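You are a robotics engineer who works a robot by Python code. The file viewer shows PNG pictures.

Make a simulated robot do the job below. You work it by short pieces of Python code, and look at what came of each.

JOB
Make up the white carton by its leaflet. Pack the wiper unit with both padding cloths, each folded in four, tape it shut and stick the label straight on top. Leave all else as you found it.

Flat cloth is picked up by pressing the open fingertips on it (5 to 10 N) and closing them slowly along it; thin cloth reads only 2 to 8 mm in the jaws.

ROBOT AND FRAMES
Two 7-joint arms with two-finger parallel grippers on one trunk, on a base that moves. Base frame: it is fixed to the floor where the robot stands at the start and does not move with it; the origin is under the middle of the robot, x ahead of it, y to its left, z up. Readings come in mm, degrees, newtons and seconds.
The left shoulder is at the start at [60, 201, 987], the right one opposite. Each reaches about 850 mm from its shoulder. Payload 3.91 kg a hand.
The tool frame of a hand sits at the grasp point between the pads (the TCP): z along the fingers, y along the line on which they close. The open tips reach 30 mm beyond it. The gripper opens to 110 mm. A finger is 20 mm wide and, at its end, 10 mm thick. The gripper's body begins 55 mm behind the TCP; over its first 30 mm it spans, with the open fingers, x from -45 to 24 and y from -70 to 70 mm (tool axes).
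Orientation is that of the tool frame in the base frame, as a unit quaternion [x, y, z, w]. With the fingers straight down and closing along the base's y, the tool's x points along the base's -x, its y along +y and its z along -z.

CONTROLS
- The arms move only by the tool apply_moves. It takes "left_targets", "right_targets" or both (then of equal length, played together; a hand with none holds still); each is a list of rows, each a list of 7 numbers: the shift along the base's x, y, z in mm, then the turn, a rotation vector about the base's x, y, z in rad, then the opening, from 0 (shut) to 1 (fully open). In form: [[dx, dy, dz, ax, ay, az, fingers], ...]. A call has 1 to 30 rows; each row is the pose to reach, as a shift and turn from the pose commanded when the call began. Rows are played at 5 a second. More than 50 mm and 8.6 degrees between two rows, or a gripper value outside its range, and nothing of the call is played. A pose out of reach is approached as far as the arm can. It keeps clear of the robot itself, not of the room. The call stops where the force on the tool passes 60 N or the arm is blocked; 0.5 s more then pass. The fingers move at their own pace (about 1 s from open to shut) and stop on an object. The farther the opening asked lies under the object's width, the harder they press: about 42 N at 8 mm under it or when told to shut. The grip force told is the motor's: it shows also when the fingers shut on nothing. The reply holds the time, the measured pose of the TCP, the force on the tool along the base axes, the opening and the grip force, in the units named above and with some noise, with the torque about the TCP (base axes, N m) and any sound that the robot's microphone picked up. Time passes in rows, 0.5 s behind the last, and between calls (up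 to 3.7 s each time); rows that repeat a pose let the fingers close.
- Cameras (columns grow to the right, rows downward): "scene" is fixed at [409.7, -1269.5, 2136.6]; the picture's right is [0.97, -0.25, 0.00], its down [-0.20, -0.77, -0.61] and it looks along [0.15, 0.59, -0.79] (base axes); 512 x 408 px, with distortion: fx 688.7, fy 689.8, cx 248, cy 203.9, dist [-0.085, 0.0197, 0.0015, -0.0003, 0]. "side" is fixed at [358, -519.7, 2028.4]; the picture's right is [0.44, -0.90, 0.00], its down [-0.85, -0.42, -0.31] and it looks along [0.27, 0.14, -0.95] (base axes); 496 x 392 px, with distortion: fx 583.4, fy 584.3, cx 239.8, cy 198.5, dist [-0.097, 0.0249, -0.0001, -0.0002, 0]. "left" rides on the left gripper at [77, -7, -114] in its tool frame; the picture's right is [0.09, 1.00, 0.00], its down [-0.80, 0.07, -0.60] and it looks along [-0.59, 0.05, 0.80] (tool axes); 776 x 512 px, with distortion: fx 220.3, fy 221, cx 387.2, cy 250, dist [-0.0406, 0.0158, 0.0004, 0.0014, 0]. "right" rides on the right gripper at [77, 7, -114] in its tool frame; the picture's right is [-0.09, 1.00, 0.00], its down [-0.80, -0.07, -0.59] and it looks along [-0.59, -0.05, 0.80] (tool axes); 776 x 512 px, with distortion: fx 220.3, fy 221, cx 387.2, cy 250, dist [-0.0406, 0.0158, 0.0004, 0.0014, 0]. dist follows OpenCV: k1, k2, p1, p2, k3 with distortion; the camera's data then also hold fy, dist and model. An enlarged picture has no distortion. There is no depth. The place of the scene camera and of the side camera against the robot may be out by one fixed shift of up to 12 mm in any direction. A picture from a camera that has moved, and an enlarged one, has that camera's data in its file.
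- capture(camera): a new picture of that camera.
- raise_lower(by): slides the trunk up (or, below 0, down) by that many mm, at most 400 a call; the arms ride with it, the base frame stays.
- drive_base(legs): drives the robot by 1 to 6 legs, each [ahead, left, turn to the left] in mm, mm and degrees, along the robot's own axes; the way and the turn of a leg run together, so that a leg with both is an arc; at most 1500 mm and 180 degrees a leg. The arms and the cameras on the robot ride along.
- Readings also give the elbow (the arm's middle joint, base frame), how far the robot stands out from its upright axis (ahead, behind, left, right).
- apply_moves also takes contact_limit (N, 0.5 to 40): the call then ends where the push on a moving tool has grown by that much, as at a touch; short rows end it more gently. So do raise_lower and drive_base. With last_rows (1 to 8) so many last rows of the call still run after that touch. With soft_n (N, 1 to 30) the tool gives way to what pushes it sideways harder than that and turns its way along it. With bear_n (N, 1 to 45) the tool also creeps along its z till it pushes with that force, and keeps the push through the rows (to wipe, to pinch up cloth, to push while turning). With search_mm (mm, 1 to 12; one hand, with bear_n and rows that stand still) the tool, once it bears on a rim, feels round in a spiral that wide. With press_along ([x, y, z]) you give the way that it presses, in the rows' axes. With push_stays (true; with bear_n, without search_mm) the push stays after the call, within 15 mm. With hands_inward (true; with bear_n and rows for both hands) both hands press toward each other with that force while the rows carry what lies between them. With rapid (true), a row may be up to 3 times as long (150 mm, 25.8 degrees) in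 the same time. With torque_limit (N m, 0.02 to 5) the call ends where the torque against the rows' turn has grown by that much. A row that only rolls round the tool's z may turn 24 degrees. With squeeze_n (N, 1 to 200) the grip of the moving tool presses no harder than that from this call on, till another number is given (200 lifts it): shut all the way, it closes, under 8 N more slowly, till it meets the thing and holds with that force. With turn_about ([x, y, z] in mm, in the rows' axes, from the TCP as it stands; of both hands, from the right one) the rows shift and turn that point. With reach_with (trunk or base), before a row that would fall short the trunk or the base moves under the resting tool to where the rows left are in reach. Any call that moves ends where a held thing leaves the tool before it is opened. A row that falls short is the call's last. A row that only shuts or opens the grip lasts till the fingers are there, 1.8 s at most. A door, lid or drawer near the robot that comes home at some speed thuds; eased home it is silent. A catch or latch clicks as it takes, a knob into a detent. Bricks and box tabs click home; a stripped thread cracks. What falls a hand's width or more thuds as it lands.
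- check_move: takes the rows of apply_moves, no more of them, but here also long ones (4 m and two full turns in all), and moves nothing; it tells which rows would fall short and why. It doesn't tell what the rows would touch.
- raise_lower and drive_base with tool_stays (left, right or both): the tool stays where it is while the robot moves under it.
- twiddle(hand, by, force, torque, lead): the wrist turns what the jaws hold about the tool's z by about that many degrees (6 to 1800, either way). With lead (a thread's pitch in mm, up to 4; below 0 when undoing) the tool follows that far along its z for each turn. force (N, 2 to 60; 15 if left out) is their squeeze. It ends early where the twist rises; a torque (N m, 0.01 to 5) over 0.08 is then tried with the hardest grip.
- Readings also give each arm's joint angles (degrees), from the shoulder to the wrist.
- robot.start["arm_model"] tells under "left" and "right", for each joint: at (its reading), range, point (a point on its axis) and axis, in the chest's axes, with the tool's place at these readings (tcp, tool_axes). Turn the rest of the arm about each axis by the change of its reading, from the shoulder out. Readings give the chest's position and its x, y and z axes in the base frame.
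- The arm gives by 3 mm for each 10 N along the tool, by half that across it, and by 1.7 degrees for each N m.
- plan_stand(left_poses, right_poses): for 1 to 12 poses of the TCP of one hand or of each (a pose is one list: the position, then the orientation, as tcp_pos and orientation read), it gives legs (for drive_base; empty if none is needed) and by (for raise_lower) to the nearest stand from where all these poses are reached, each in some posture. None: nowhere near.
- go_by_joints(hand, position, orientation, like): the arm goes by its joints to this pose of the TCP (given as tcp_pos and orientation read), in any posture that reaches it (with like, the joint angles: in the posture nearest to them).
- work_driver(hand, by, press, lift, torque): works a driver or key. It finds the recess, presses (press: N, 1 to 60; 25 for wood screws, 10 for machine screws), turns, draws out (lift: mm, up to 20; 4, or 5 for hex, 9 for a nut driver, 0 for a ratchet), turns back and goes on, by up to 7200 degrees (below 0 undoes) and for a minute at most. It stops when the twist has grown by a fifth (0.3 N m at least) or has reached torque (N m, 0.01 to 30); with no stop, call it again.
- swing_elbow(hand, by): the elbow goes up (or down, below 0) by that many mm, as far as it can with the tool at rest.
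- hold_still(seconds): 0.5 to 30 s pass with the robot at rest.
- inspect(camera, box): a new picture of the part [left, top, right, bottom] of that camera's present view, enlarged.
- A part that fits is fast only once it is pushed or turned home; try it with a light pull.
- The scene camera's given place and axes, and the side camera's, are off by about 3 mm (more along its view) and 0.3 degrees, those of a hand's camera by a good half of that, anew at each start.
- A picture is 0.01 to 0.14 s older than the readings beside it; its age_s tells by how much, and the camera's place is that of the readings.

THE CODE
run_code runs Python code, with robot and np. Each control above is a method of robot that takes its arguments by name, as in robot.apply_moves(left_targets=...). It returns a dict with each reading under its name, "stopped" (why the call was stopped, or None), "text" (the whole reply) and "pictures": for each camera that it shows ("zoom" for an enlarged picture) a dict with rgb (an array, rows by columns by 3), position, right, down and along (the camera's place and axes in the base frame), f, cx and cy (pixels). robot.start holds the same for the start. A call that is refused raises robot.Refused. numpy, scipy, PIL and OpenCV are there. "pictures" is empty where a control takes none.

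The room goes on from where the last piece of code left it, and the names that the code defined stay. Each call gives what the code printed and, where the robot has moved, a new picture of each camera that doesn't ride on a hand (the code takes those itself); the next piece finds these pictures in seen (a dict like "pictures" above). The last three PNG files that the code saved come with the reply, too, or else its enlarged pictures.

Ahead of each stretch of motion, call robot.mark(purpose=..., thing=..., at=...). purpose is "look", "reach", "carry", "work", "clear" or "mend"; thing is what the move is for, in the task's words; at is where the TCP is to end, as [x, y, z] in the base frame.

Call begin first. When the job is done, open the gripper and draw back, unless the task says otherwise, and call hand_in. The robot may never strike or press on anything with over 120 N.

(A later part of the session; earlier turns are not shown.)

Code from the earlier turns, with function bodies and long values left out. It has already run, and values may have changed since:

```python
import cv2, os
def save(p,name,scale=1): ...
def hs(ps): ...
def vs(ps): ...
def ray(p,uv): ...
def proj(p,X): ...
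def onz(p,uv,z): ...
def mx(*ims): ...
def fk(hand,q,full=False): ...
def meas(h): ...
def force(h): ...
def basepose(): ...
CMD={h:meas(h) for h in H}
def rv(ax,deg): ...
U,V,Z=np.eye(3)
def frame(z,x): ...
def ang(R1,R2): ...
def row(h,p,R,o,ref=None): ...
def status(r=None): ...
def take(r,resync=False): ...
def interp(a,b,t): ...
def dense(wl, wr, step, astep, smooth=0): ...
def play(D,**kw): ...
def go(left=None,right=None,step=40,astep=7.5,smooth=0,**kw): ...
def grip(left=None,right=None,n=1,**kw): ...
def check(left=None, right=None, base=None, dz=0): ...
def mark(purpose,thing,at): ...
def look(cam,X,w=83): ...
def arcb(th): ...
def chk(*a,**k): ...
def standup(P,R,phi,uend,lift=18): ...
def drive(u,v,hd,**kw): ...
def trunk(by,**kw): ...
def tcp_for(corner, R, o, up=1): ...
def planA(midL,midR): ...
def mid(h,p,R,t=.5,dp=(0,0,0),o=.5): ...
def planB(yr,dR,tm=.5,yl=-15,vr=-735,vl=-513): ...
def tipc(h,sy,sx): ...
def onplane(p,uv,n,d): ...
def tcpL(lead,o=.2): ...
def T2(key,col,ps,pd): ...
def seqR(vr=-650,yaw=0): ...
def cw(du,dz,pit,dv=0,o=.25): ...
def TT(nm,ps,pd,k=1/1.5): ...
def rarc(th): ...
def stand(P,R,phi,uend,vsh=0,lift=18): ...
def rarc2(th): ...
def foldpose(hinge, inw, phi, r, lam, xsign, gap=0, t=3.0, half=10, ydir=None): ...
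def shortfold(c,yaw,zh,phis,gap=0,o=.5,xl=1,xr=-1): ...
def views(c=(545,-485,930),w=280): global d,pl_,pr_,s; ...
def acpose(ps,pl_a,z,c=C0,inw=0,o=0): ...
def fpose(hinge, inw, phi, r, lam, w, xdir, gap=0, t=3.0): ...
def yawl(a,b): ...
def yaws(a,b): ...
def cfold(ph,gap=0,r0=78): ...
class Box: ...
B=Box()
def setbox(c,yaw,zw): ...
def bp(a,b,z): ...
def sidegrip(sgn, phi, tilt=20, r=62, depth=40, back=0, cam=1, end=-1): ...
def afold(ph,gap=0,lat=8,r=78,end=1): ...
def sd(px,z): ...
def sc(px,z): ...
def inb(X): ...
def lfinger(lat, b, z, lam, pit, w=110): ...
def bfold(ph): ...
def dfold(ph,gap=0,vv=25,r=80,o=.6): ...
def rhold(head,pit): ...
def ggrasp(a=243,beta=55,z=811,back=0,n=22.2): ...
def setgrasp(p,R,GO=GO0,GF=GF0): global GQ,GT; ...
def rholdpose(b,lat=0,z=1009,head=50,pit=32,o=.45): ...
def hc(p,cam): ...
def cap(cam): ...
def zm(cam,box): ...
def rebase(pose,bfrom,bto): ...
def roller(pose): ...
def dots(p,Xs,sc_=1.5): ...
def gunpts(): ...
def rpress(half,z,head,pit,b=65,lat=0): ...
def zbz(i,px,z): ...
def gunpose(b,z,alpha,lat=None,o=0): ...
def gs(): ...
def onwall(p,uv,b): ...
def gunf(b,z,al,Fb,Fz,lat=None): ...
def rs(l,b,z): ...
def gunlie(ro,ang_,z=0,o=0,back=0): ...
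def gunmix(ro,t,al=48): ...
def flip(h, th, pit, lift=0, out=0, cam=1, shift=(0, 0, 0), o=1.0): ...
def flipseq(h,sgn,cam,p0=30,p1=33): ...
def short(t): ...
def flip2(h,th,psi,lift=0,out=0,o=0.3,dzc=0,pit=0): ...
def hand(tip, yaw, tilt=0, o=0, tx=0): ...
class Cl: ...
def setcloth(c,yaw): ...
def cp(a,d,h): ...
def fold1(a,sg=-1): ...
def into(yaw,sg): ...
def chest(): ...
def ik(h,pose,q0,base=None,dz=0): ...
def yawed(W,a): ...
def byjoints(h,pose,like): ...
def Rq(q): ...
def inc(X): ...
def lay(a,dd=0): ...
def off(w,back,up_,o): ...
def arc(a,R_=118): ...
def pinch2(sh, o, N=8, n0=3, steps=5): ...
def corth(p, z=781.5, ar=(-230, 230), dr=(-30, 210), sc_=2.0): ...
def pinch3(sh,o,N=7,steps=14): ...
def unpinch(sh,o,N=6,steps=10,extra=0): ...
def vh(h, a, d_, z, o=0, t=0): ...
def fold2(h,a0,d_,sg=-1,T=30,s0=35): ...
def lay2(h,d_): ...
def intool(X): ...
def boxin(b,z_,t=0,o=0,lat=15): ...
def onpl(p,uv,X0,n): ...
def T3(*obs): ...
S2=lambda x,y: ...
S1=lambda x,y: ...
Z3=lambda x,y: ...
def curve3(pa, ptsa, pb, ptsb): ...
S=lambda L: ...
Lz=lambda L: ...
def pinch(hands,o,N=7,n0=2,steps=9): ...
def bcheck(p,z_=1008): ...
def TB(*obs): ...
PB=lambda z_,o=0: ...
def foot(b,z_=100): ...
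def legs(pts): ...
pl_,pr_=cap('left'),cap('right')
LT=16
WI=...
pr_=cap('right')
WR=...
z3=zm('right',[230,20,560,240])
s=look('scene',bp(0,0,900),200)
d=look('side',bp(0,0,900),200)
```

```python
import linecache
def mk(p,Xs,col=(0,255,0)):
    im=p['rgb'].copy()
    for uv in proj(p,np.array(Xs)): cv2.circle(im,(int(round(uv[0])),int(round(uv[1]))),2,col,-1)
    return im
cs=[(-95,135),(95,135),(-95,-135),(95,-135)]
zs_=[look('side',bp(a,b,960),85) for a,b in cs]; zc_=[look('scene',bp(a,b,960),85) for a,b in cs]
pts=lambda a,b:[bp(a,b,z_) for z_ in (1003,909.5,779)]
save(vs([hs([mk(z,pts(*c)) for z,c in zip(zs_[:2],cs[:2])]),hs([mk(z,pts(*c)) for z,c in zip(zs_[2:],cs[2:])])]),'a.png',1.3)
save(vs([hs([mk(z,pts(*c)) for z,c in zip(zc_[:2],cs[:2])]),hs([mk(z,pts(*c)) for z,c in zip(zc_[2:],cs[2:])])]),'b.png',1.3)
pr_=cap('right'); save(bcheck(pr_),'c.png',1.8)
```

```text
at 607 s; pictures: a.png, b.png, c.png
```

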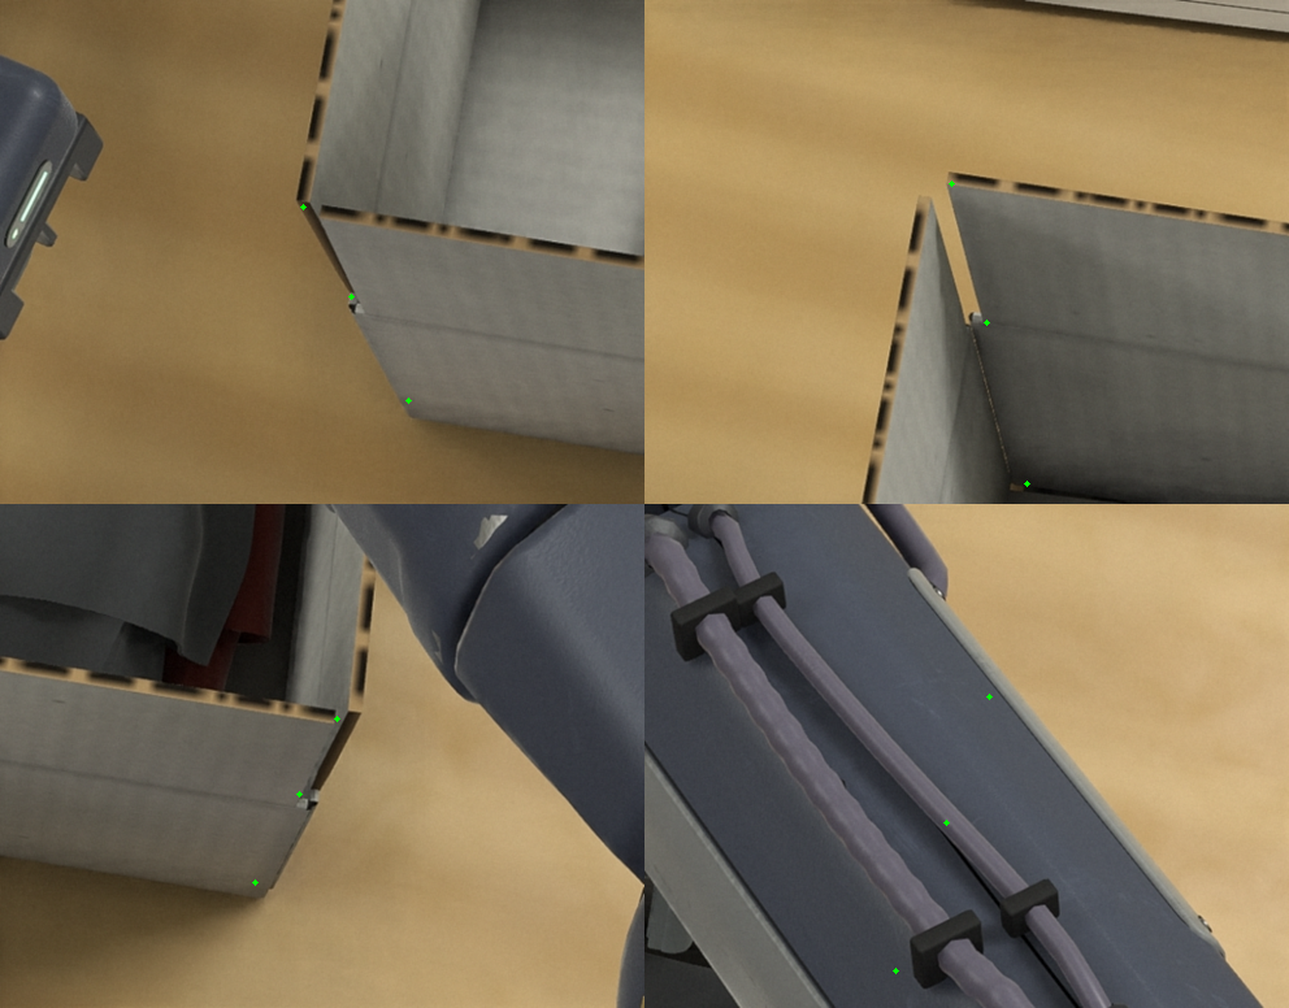

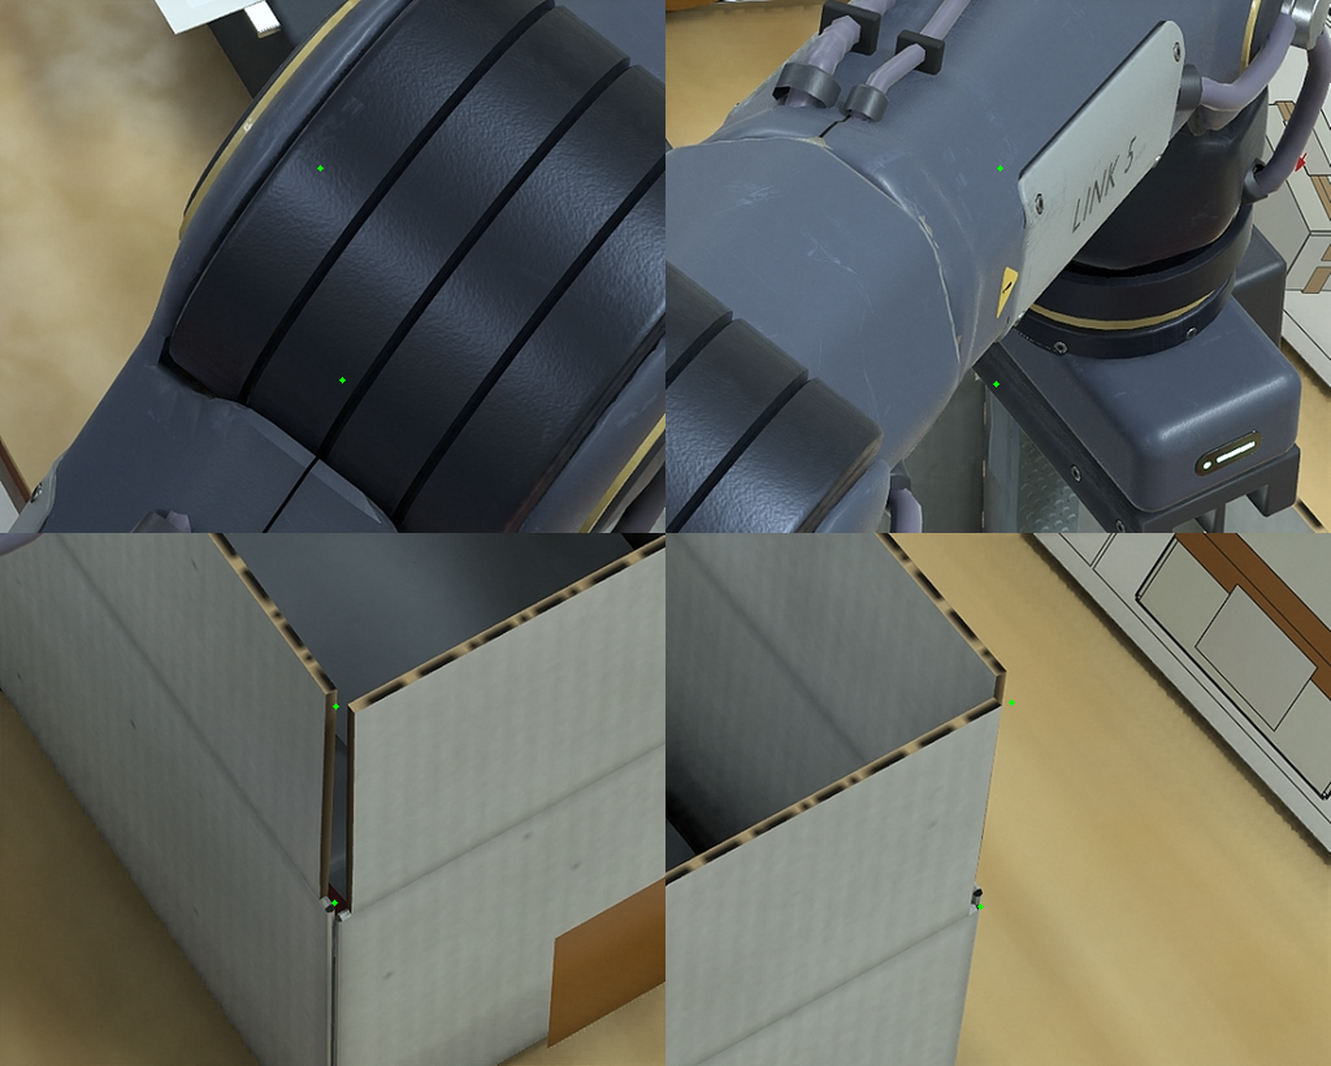

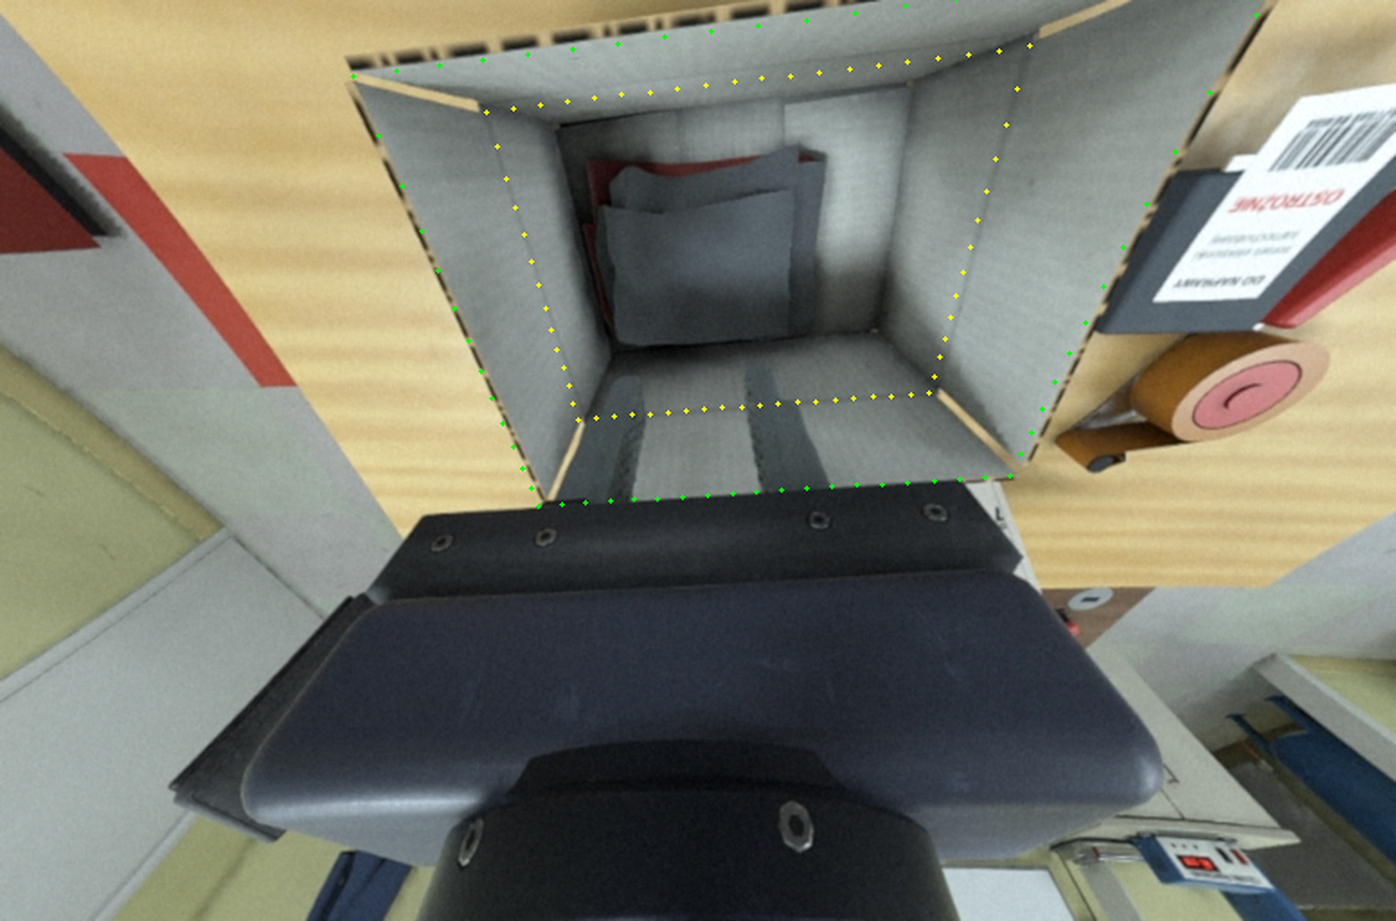

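```python
def sfold(end,ph,gap=0,r=77,lat=14,o=0):
    hb=137.9 if end>0 else -135.1
    inw=rv(Z,1.7)@(-end*B.ev); lam=np.interp(ph,[0,50,90,122],[10,20,20,10])
    p,R=foldpose(bp(lat,hb,B.zs),inw,ph,r,lam,1,gap,t=2.0)
    tip=p+30*R[:,2]; R2=frame(R[:,2],rv(Z,1.7)@(-B.eu))
    return tip-30*R2[:,2],R2,o
L0,R0=sfold(1,0,7),sfold(-1,0,7)
wl=[(L0[0]+[-40,15,60],interp((*CMD['left'],0),L0,.6)[1],.1),(L0[0]+[0,3,22],L0[1],0),L0]
wr=[(bp(15,-110,1066),interp((*CMD['right'],0),R0,.5)[1],.1),(R0[0]+[0,-3,42],R0[1],0),R0]
PH=[0,7,15,23,31,39,47,55,63,71,79,87,95,103,111,117,122]
SL=[sfold(1,p) for p in PH]; SR=[sfold(-1,p) for p in PH]
print(inb(SL[-1][0]),inb(SR[-1][0]),inb(SL[11][0]),inb(SR[11][0]))
t=chk(wl+SL,wr+SR); print(t)
if t.startswith('every'):
    mark('reach','carton: short top flaps',R0[0])
    go(wl,wr,step=30,smooth=1)
    mark('work','carton: fold the short top flaps',SR[-1][0])
    r=play({'left':SL[:8],'right':SR[:8]},contact_limit=9); status(); views((560,-507,930),240)
```

```text
[ 15.9  73.2 905.6] [ 12.1 -70.4 905.6] [ 16.   71.6 946.6] [ 12.  -68.8 946.6]
every row is in reach
>> None | left joints allow a turn about the tool's z of: [230.0, -210.0] / right joints allow a turn about the tool's z of: [220.0, -210.0]
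>> None | left joints allow a turn about the tool's z of: [230.0, -210.0] / right joints allow a turn about the tool's z of: [210.0, -220.0]
left: p[ 570.2 -418.9  986.3] z[0.03, -0.33, -0.94] x[-1.0, -0.09, -0.0] w 0.0 g 32.5 F[1.1 4.4 1.1] M[0.05, -0.01, -0.01] q[23, 41, 42, 102, -37, 50, 42] err [-0.3 -0.4  0.7] 0.4
right: p[ 578.  -593.7  985.7] z[-0.04, 0.34, -0.94] x[-1.0, -0.09, 0.01] w 0.0 g 32.3 F[ 0.1 -3.9  1.1] M[-0.14, 0.07, 0.06] q[-2, 39, 13, 96, -11, 48, 15] err [ 0.  -2.6  0.1] 0.5
base [  94.1 -524.1   -0.2] chest z 1107.9 t 612.4
at 612 s; pictures: scene, side, a.png, b.png
```

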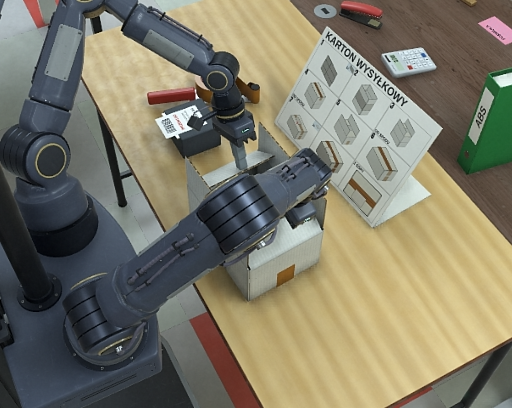

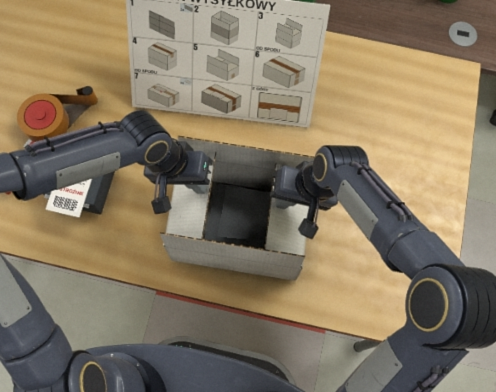

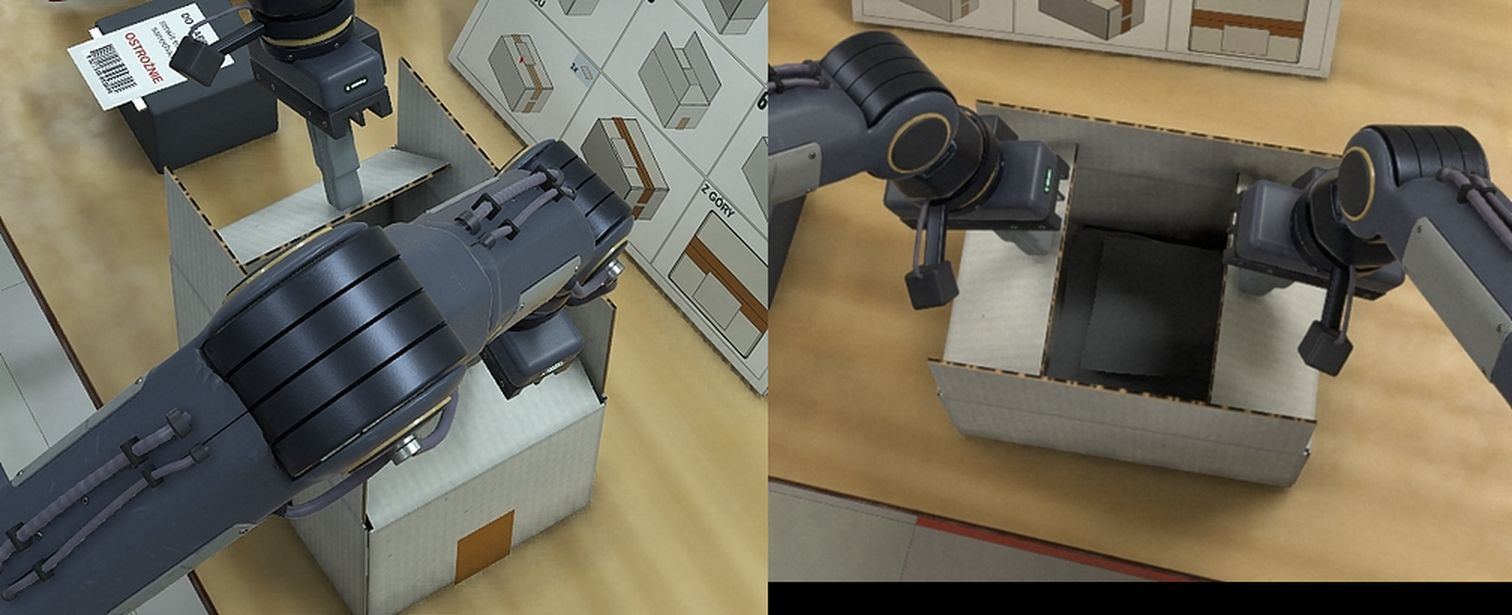

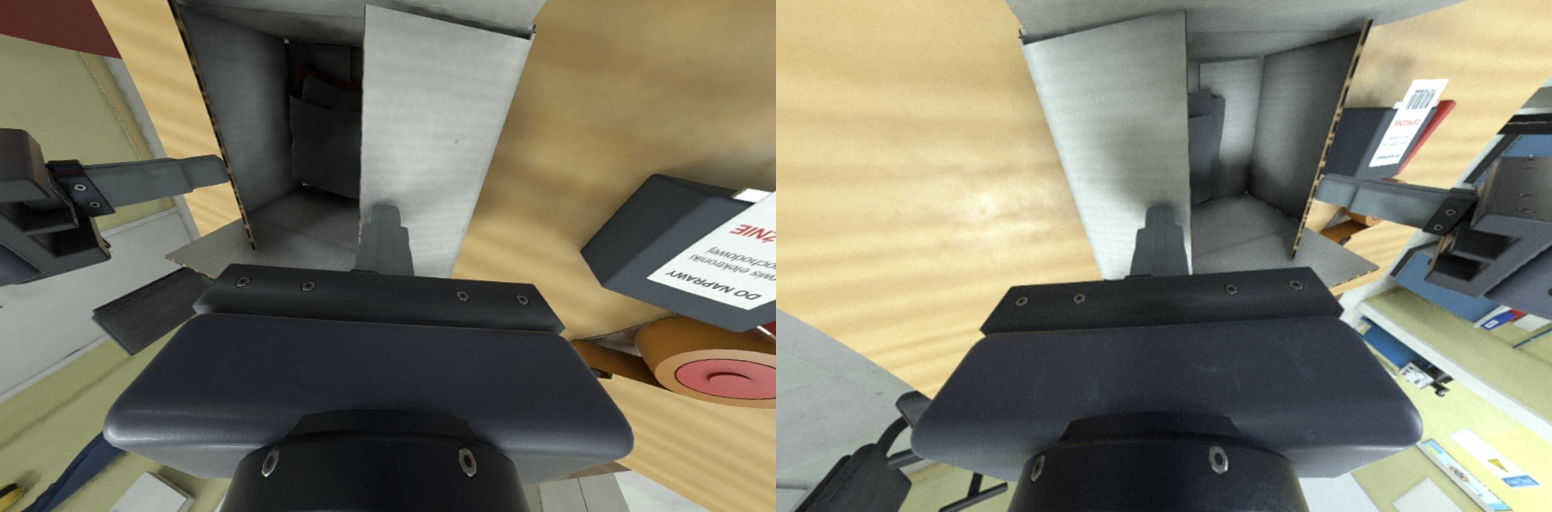

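```python
r=play({'left':SL[8:],'right':SR[8:]},contact_limit=9); status(); views((560,-507,930),240)
```

```text
>> None | left joints allow a turn about the tool's z of: [240.0, -200.0] / right joints allow a turn about the tool's z of: [210.0, -230.0]
left: p[ 571.8 -435.3  907.7] z[0.02, -0.17, -0.98] x[-1.0, -0.1, -0.01] w 0.0 g 32.1 F[-0.6  1.4  3.3] M[0.0, -0.04, -0.01] q[11, 50, 30, 101, -49, 45, 54] err [ 0.  -2.4  2.1] 0.4
right: p[ 576.3 -577.1  907.5] z[-0.01, 0.17, -0.98] x[-1.0, -0.09, -0.01] w 0.0 g 32.5 F[ 0.8 -0.2  4.2] M[-0.07, 0.03, 0.02] q[-12, 49, 3, 96, -19, 39, 24] err [-0.3 -0.6  1.9] 0.3
base [  94.1 -524.1   -0.2] chest z 1108.3 t 616.3
at 616 s; pictures: scene, side, a.png, b.png
```

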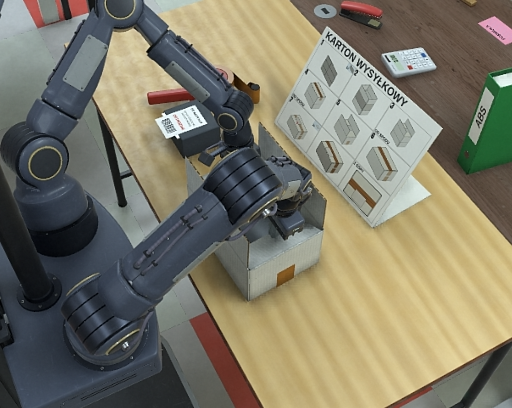

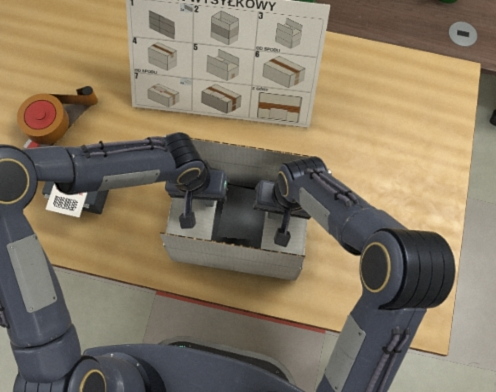

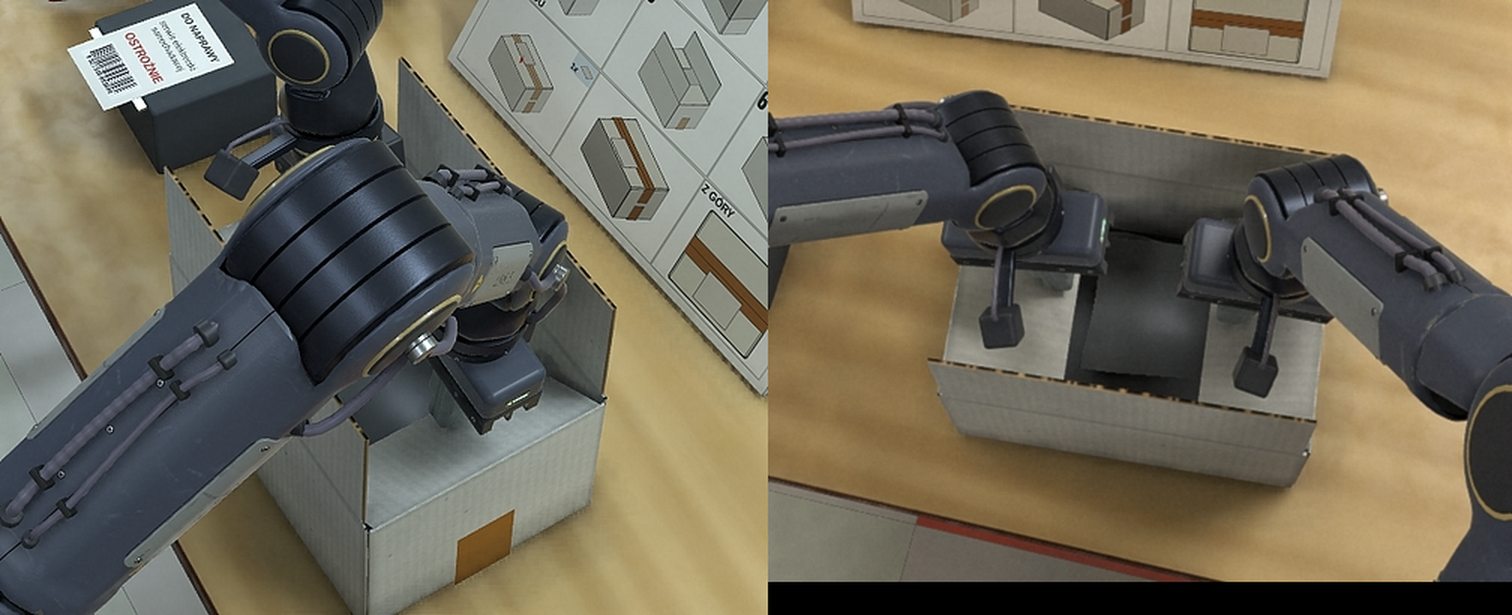

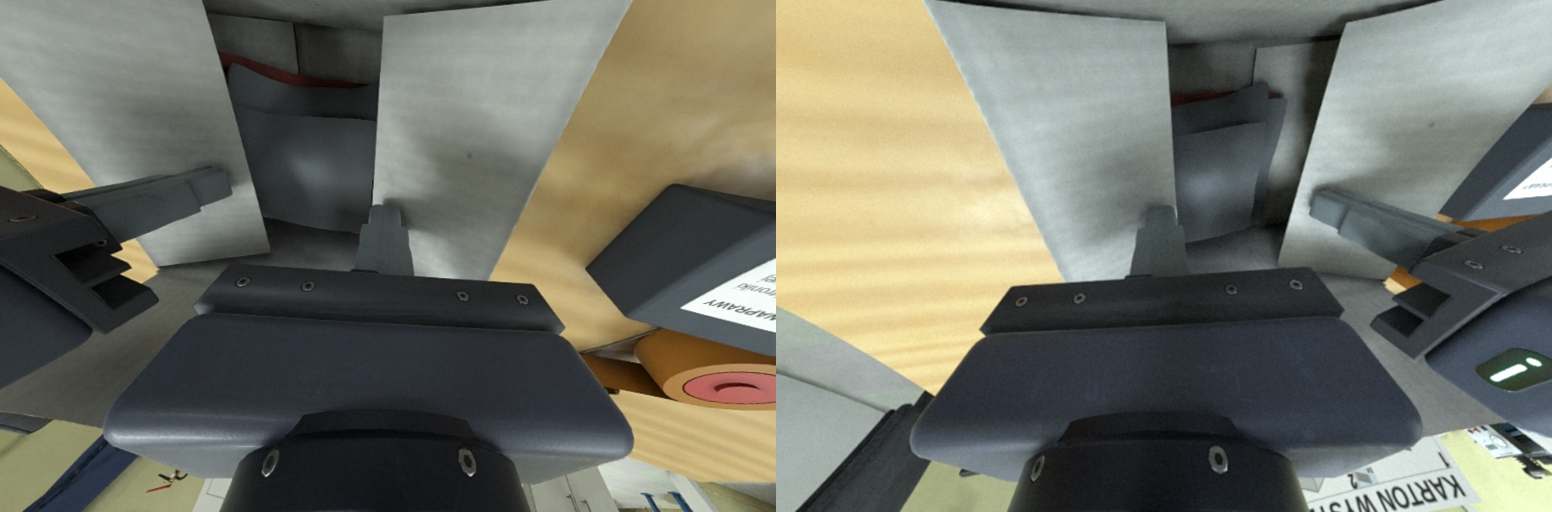

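```python
up_=[111,98,85,72,60]
UL=[sfold(1,p) for p in up_]; UR=[sfold(-1,p) for p in up_]
g0=sidegrip(1,0,back=62); g1=sidegrip(1,0); Lh=lfinger(2,61.5,972,0,8)
wr=[(UR[-1][0]+[0,-45,45],UR[-1][1],.1),(bp(45,-205,1050),interp(UR[-1],(*g0,0),.45)[1],.3),(g0[0]+[-14,-18,12],interp(UR[-1],(*g0,0),.88)[1],.3),(*g0,.3)]
wl=[(UL[-1][0]+[0,-8,24],interp(UL[-1],Lh,.35)[1],.35),(Lh[0]+[3,22,6],interp(UL[-1],Lh,.8)[1],.8),Lh,Lh]
later=[(*g1,.3)]+[(*sidegrip(1,p),0) for p in (20,48,72)]
t=chk(UL+wl+[lfinger(0,61.5,911,0,10)]*4,UR+wr+later); print(t)
if t.startswith('every'):
    mark('clear','carton: short top flaps',UR[-1][0])
    play({'left':UL,'right':UR})
    mark('reach','carton: far long top flap',g1[0])
    go(wl,wr,step=32,astep=7.5,smooth=1); status(); views((560,-507,930),240)
```

```text
every row is in reach
>> None | left joints allow a turn about the tool's z of: [230.0, -210.0] / right joints allow a turn about the tool's z of: [210.0, -220.0]
>> None | left joints allow a turn about the tool's z of: [250.0, -190.0] / right joints allow a turn about the tool's z of: [120.0, -280.0]
left: p[ 558.4 -507.2 1002.5] z[0.14, 0.01, -0.99] x[-0.99, -0.06, -0.14] w 108.8 g 0.1 F[-0.3  0.1  0.5] M[0.02, 0.01, -0.02] q[-7, 44, 32, 98, -52, 61, 69] err [ 0.4 -1.6  0.8] 0.3
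right: p[ 667.2 -680.4 1006.3] z[-0.05, 0.94, -0.34] x[-0.02, 0.34, 0.94] w 31.5 g 0.1 F[ 0.9 -0.1  0. ] M[0.02, 0.04, 0.14] q[21, 56, 10, 67, 39, 80, 58] err [-0.3 -1.2 -0.7] 0.2
base [  94.1 -524.1   -0.2] chest z 1107.6 t 622.3
at 622 s; pictures: scene, side, a.png, b.png
```

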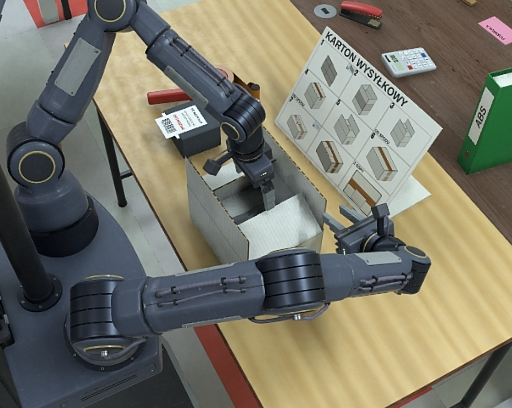

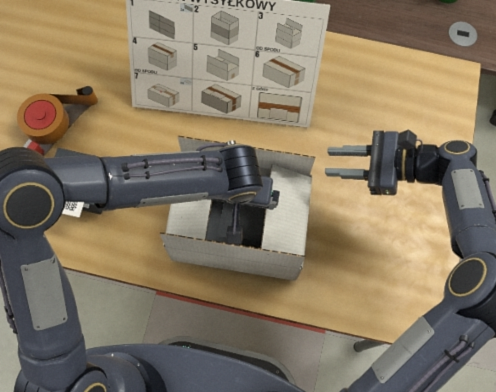

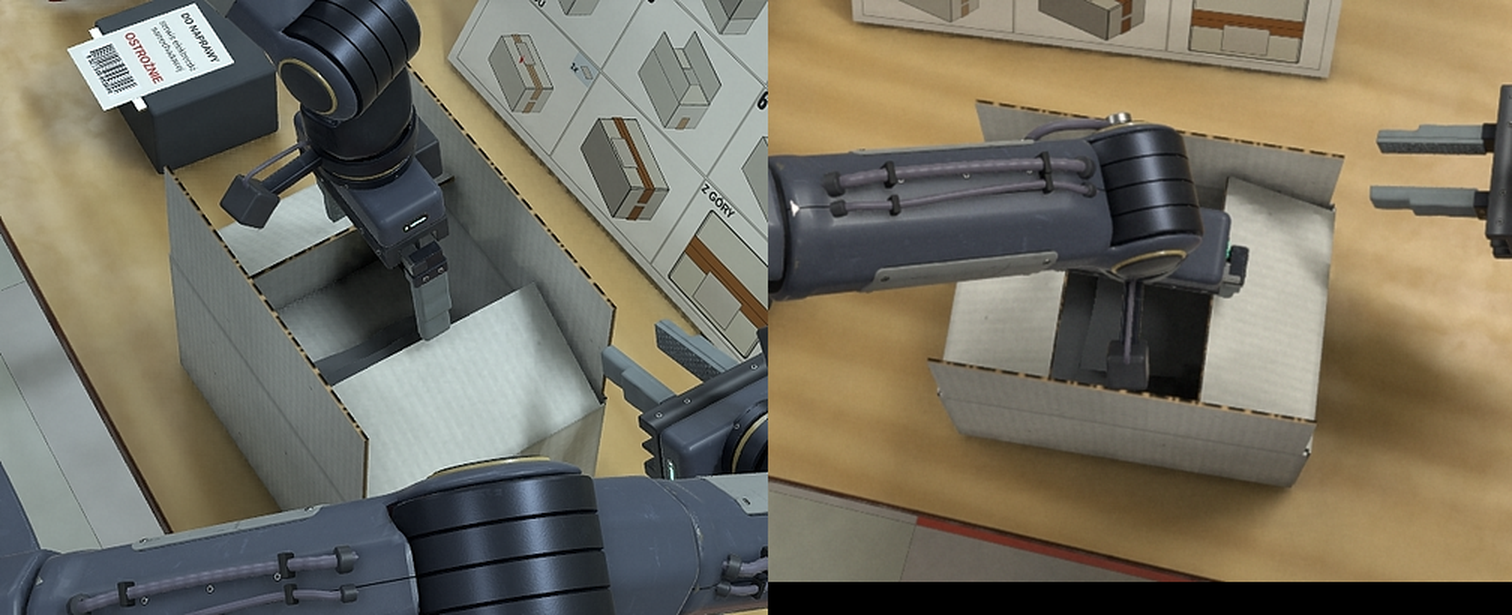

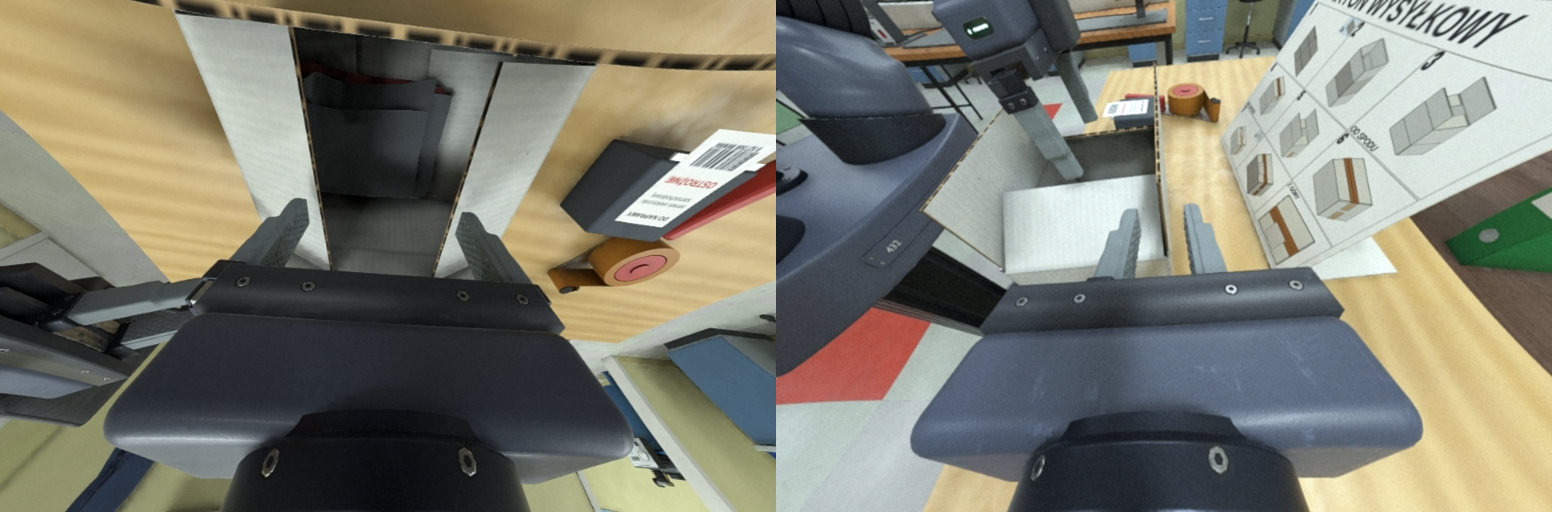

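```python
for q in ((468,178),(315,185)):
    o_,v_=ray(pl_,q); 
    for z_ in (945,950,955):
        X=inb(onz(pl_,q,z_)); hb=137.9 if X[1]>0 else -135.1; print(X.round(1),'r',round(np.hypot(X[1]-hb,z_-B.zs),1))
pL,RL=meas('left'); print('fingers',inb(pL+30*RL[:,2]+54.4*RL[:,1]),inb(pL+30*RL[:,2]-54.4*RL[:,1]))
print('far flap top right',TB((s,(614/1.5,307/1.5)),(d,S2(1343,157)),(pr_,(1164-776,200))), 'right tips', inb(meas('right')[0]+30*meas('right')[1][:,2]))
```

```text
[-20.5  62.9 945. ] r 83.0
[-22.7  60.8 950. ] r 87.1
[-25.   58.6 955. ] r 91.4
[ -3.3 -56.8 945. ] r 85.9
[ -6.1 -55.2 950. ] r 89.5
[ -8.9 -53.7 955. ] r 93.3
fingers [  2.1  54.4 973. ] [  2.4 -54.4 972.6]
far flap top right ([99.7, -128.2, 998.1], [4.5, 1.5, 3.4]) right tips [  96.2 -151.4  996. ]
at 622 s; pictures: none, as the robot has not moved
```

```python
Ld=[lfinger(2,62.5,z_,0,p_) for z_,p_ in ((958,8.5),(948,9),(936,10),(924,10),(916,10),(912.5,10))]
Rd=[(*sidegrip(1,0.5,back=b_),.3) for b_ in (50,38,26,14,5,0)]
mark('work','carton: hold both short flaps down',Ld[-1][0])
r=play({'left':Ld,'right':Rd},contact_limit=14)
r=play({'right':[(*sidegrip(1,0.5),0)]*2},squeeze_n=40)
status(); views((560,-507,930),240)
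```

```text
>> None | left joints allow a turn about the tool's z of: [250.0, -190.0] / right joints allow a turn about the tool's z of: [120.0, -280.0]
>> None | right joints allow a turn about the tool's z of: [120.0, -280.0]
left: p[ 556.3 -506.   943. ] z[0.17, 0.01, -0.99] x[-0.98, -0.06, -0.17] w 108.8 g 0.0 F[ 0.4 -0.1  2.9] M[-0.0, -0.01, -0.03] q[-8, 49, 26, 102, -60, 51, 76] err [-0.7 -1.3  1. ] 0.3
right: p[ 663.5 -622.3  985.5] z[-0.05, 0.94, -0.34] x[-0.03, 0.34, 0.94] w 2.8 g 42.0 F[1.1 0.  0.4] M[-0.04, 0.01, 0.2] q[17, 58, 11, 72, 41, 71, 56] err [ 0.2 -1.2 -0.3] 0.1
base [  94.1 -524.1   -0.2] chest z 1107.6 t 626.3
at 626 s; pictures: scene, side, a.png, b.png
```

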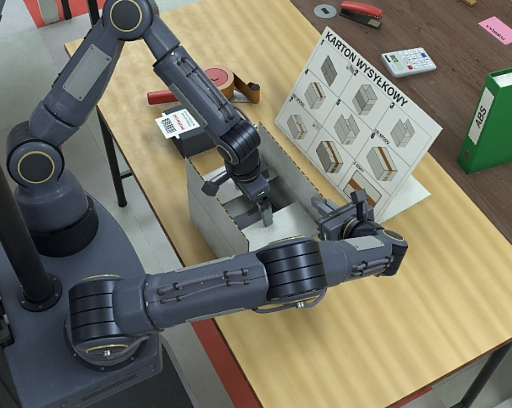

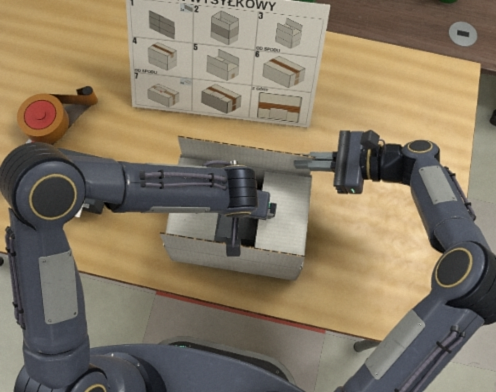

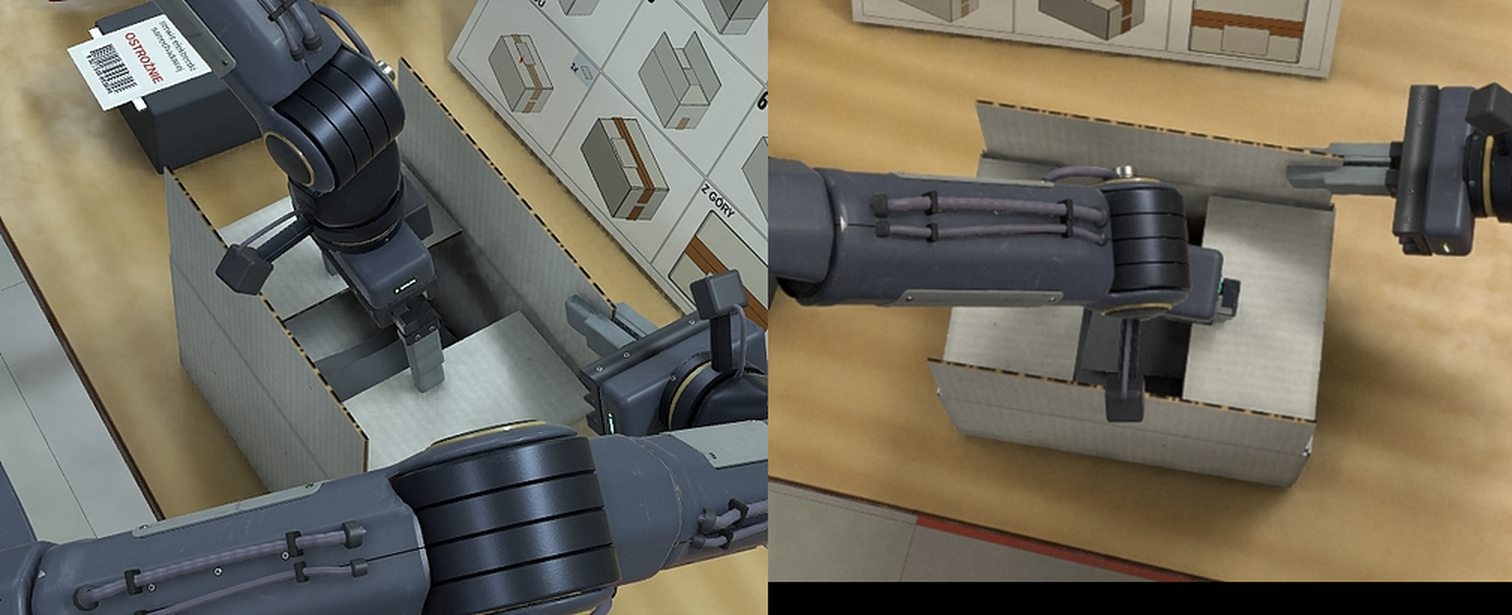

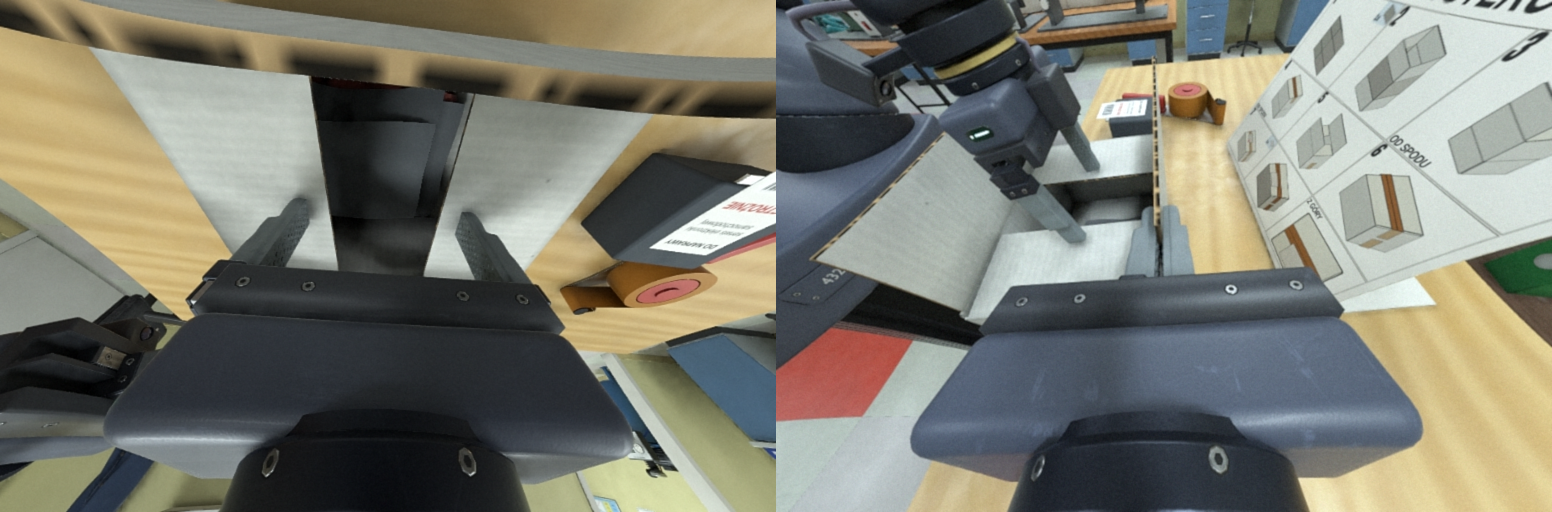

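```python
pR0,RR0=CMD['right']; hbc=bp(95.5,-132,B.zl)
def bfold(ph):
    Q=rv(B.ev,-(ph-0.5)); return Q@(pR0-hbc)+hbc,Q@RR0,0
seq=[bfold(p) for p in(6,13,20,27,34,41,48)]
Lw=[lfinger(1,62.5,z_,0,10) for z_ in (910.5,909,909,909,909,909,909)]
t=chk(Lw+Lw[-1:]*2,seq+[bfold(60),bfold(72)]); print(t)
if t.startswith('every'):
    mark('work','carton: fold the far long top flap',seq[-1][0])
    play({'left':Lw,'right':seq},contact_limit=12); status(); views((560,-507,930),240)
```

```text
every row is in reach
>> None | left joints allow a turn about the tool's z of: [250.0, -190.0] / right joints allow a turn about the tool's z of: [190.0, -240.0]
left: p[ 555.3 -506.1  939.6] z[0.17, 0.02, -0.99] x[-0.98, -0.06, -0.17] w 108.8 g 0.1 F[-0.7  0.8  2.7] M[0.0, 0.05, -0.07] q[-7, 50, 27, 102, -62, 52, 77] err [-0.6 -1.3  1.1] 0.3
right: p[ 609.9 -625.6  962.9] z[0.2, 0.95, -0.23] x[-0.71, 0.3, 0.63] w 2.8 g 42.5 F[ 3.5 -1.1  0.6] M[-0.21, 0.39, 0.21] q[37, 56, 29, 97, 47, 48, -7] err [-0.2 -1.3  0.3] 0.5
base [  94.1 -524.1   -0.2] chest z 1108.3 t 629.2
at 629 s; pictures: scene, side, a.png, b.png
```

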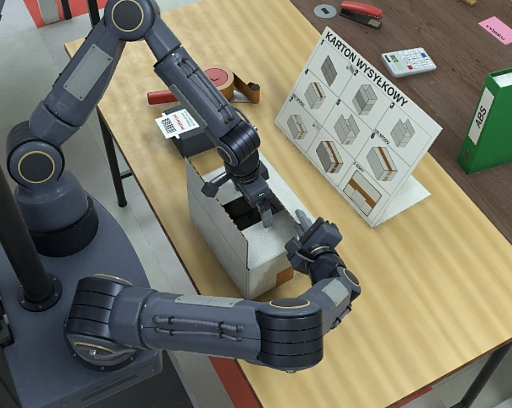

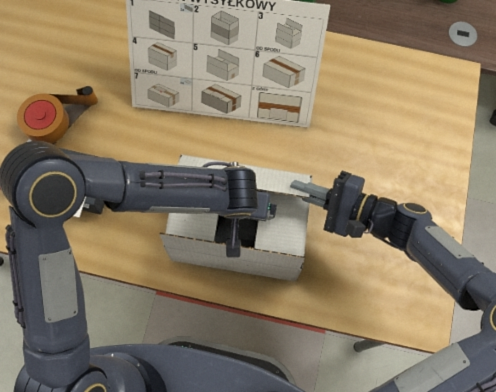

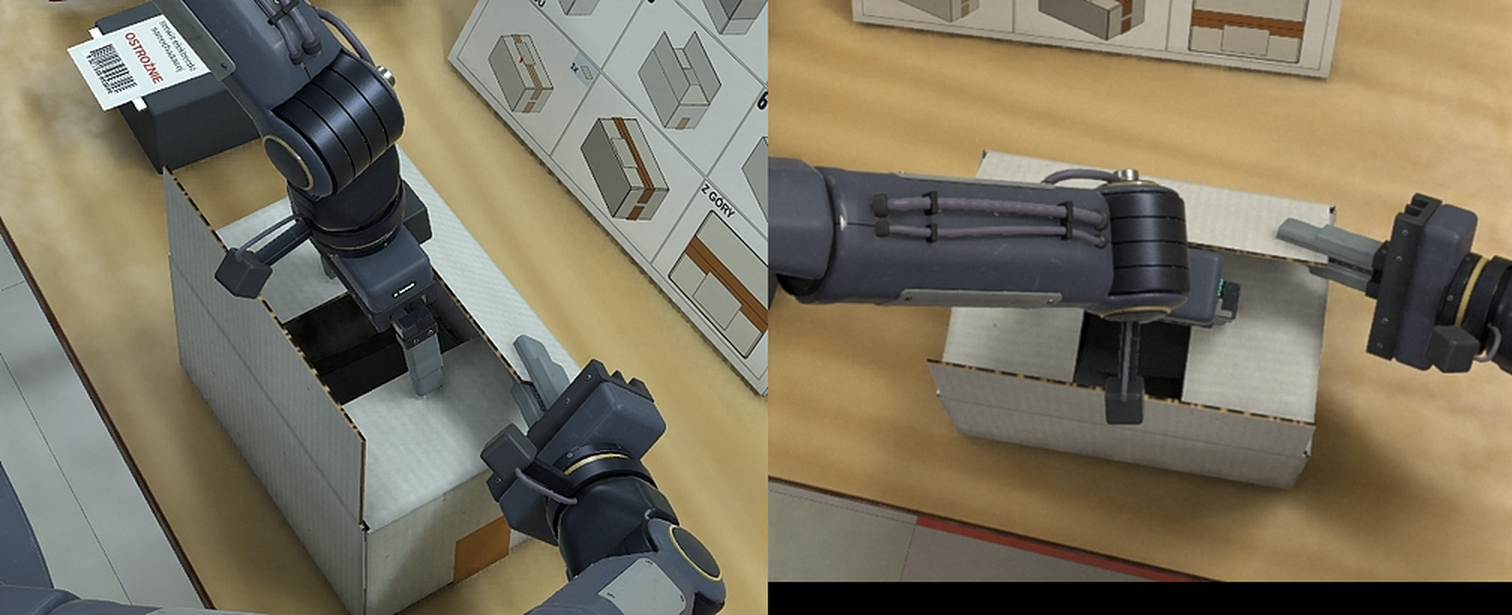

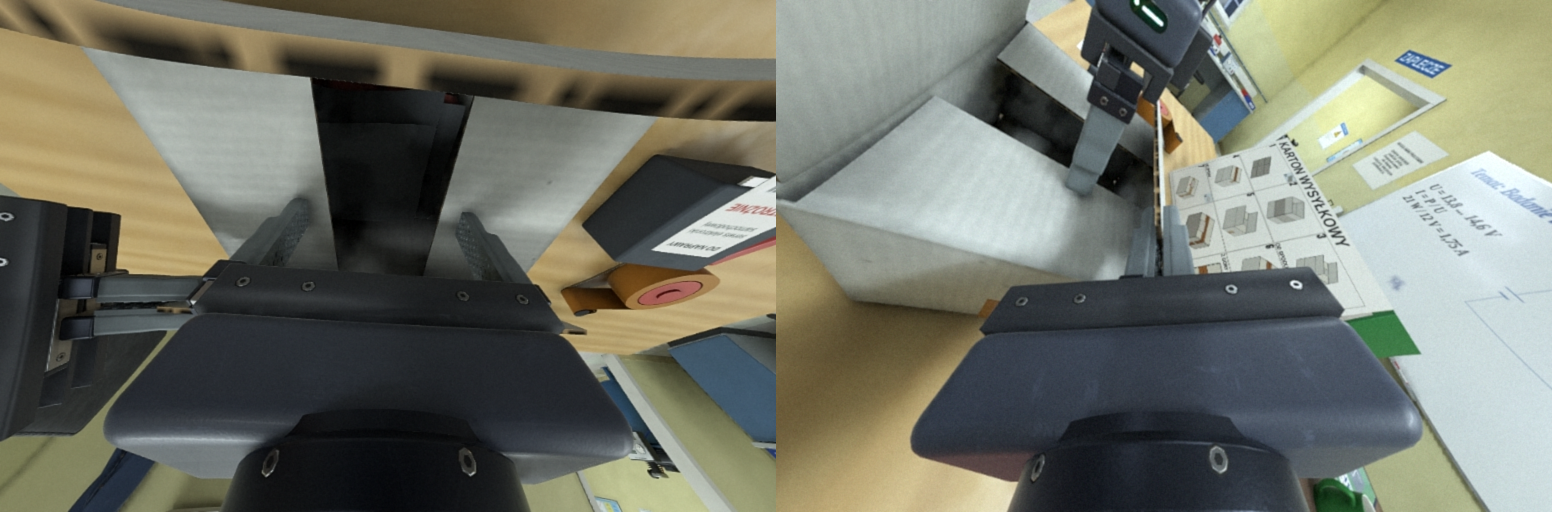

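```python
pL,RL=CMD['left']; d0=dfold(-2,9)
Lw=[(pL+[-3,0,12],RL,1),(pL-15*B.eu+52*Z,RL,1),(bp(-60,12,1060),interp((pL,RL,0),d0,.4)[1],.8),(d0[0]+[-4,0,34],d0[1],.6),d0]
Rw=[bfold(48),bfold(48),bfold(56),bfold(66),bfold(72)]
seq=[dfold(p) for p in(-2,5,15,25,35,45,55,65,75,83,89)]
Rw2=[bfold(72)]*5+[bfold(p) for p in(69,66,63,60,58,56)]
t=chk(Lw+seq,Rw+Rw2); print(inb(d0[0]),t)
if t.startswith('every'):
    mark('reach','carton: near long top flap',d0[0])
    go(Lw,Rw,step=30,astep=5); status(); views((560,-507,930),240)
```

```text
[-132.6   25.  1019.4] every row is in reach
>> None | left joints allow a turn about the tool's z of: [280.0, -60.0] / right joints allow a turn about the tool's z of: [220.0, -210.0]
left: p[ 426.1 -491.4 1019.8] z[0.46, 0.03, -0.89] x[-0.89, -0.06, -0.46] w 66.0 g 0.0 F[0.2 0.6 0.7] M[-0.06, 0.13, -0.03] q[-21, 26, 32, 132, -71, 52, 109] err [-0.4 -1.3  0.4] 0.3
right: p[ 594.6 -626.6  937.1] z[0.27, 0.96, -0.11] x[-0.91, 0.29, 0.29] w 2.8 g 41.8 F[1.7 0.5 0.4] M[-0.2, 0.39, 0.15] q[48, 66, 37, 100, 46, 44, -38] err [-0.  -1.3  0.3] 0.5
base [  94.1 -524.1   -0.2] chest z 1108.1 t 631.9
at 632 s; pictures: scene, side, a.png, b.png
```

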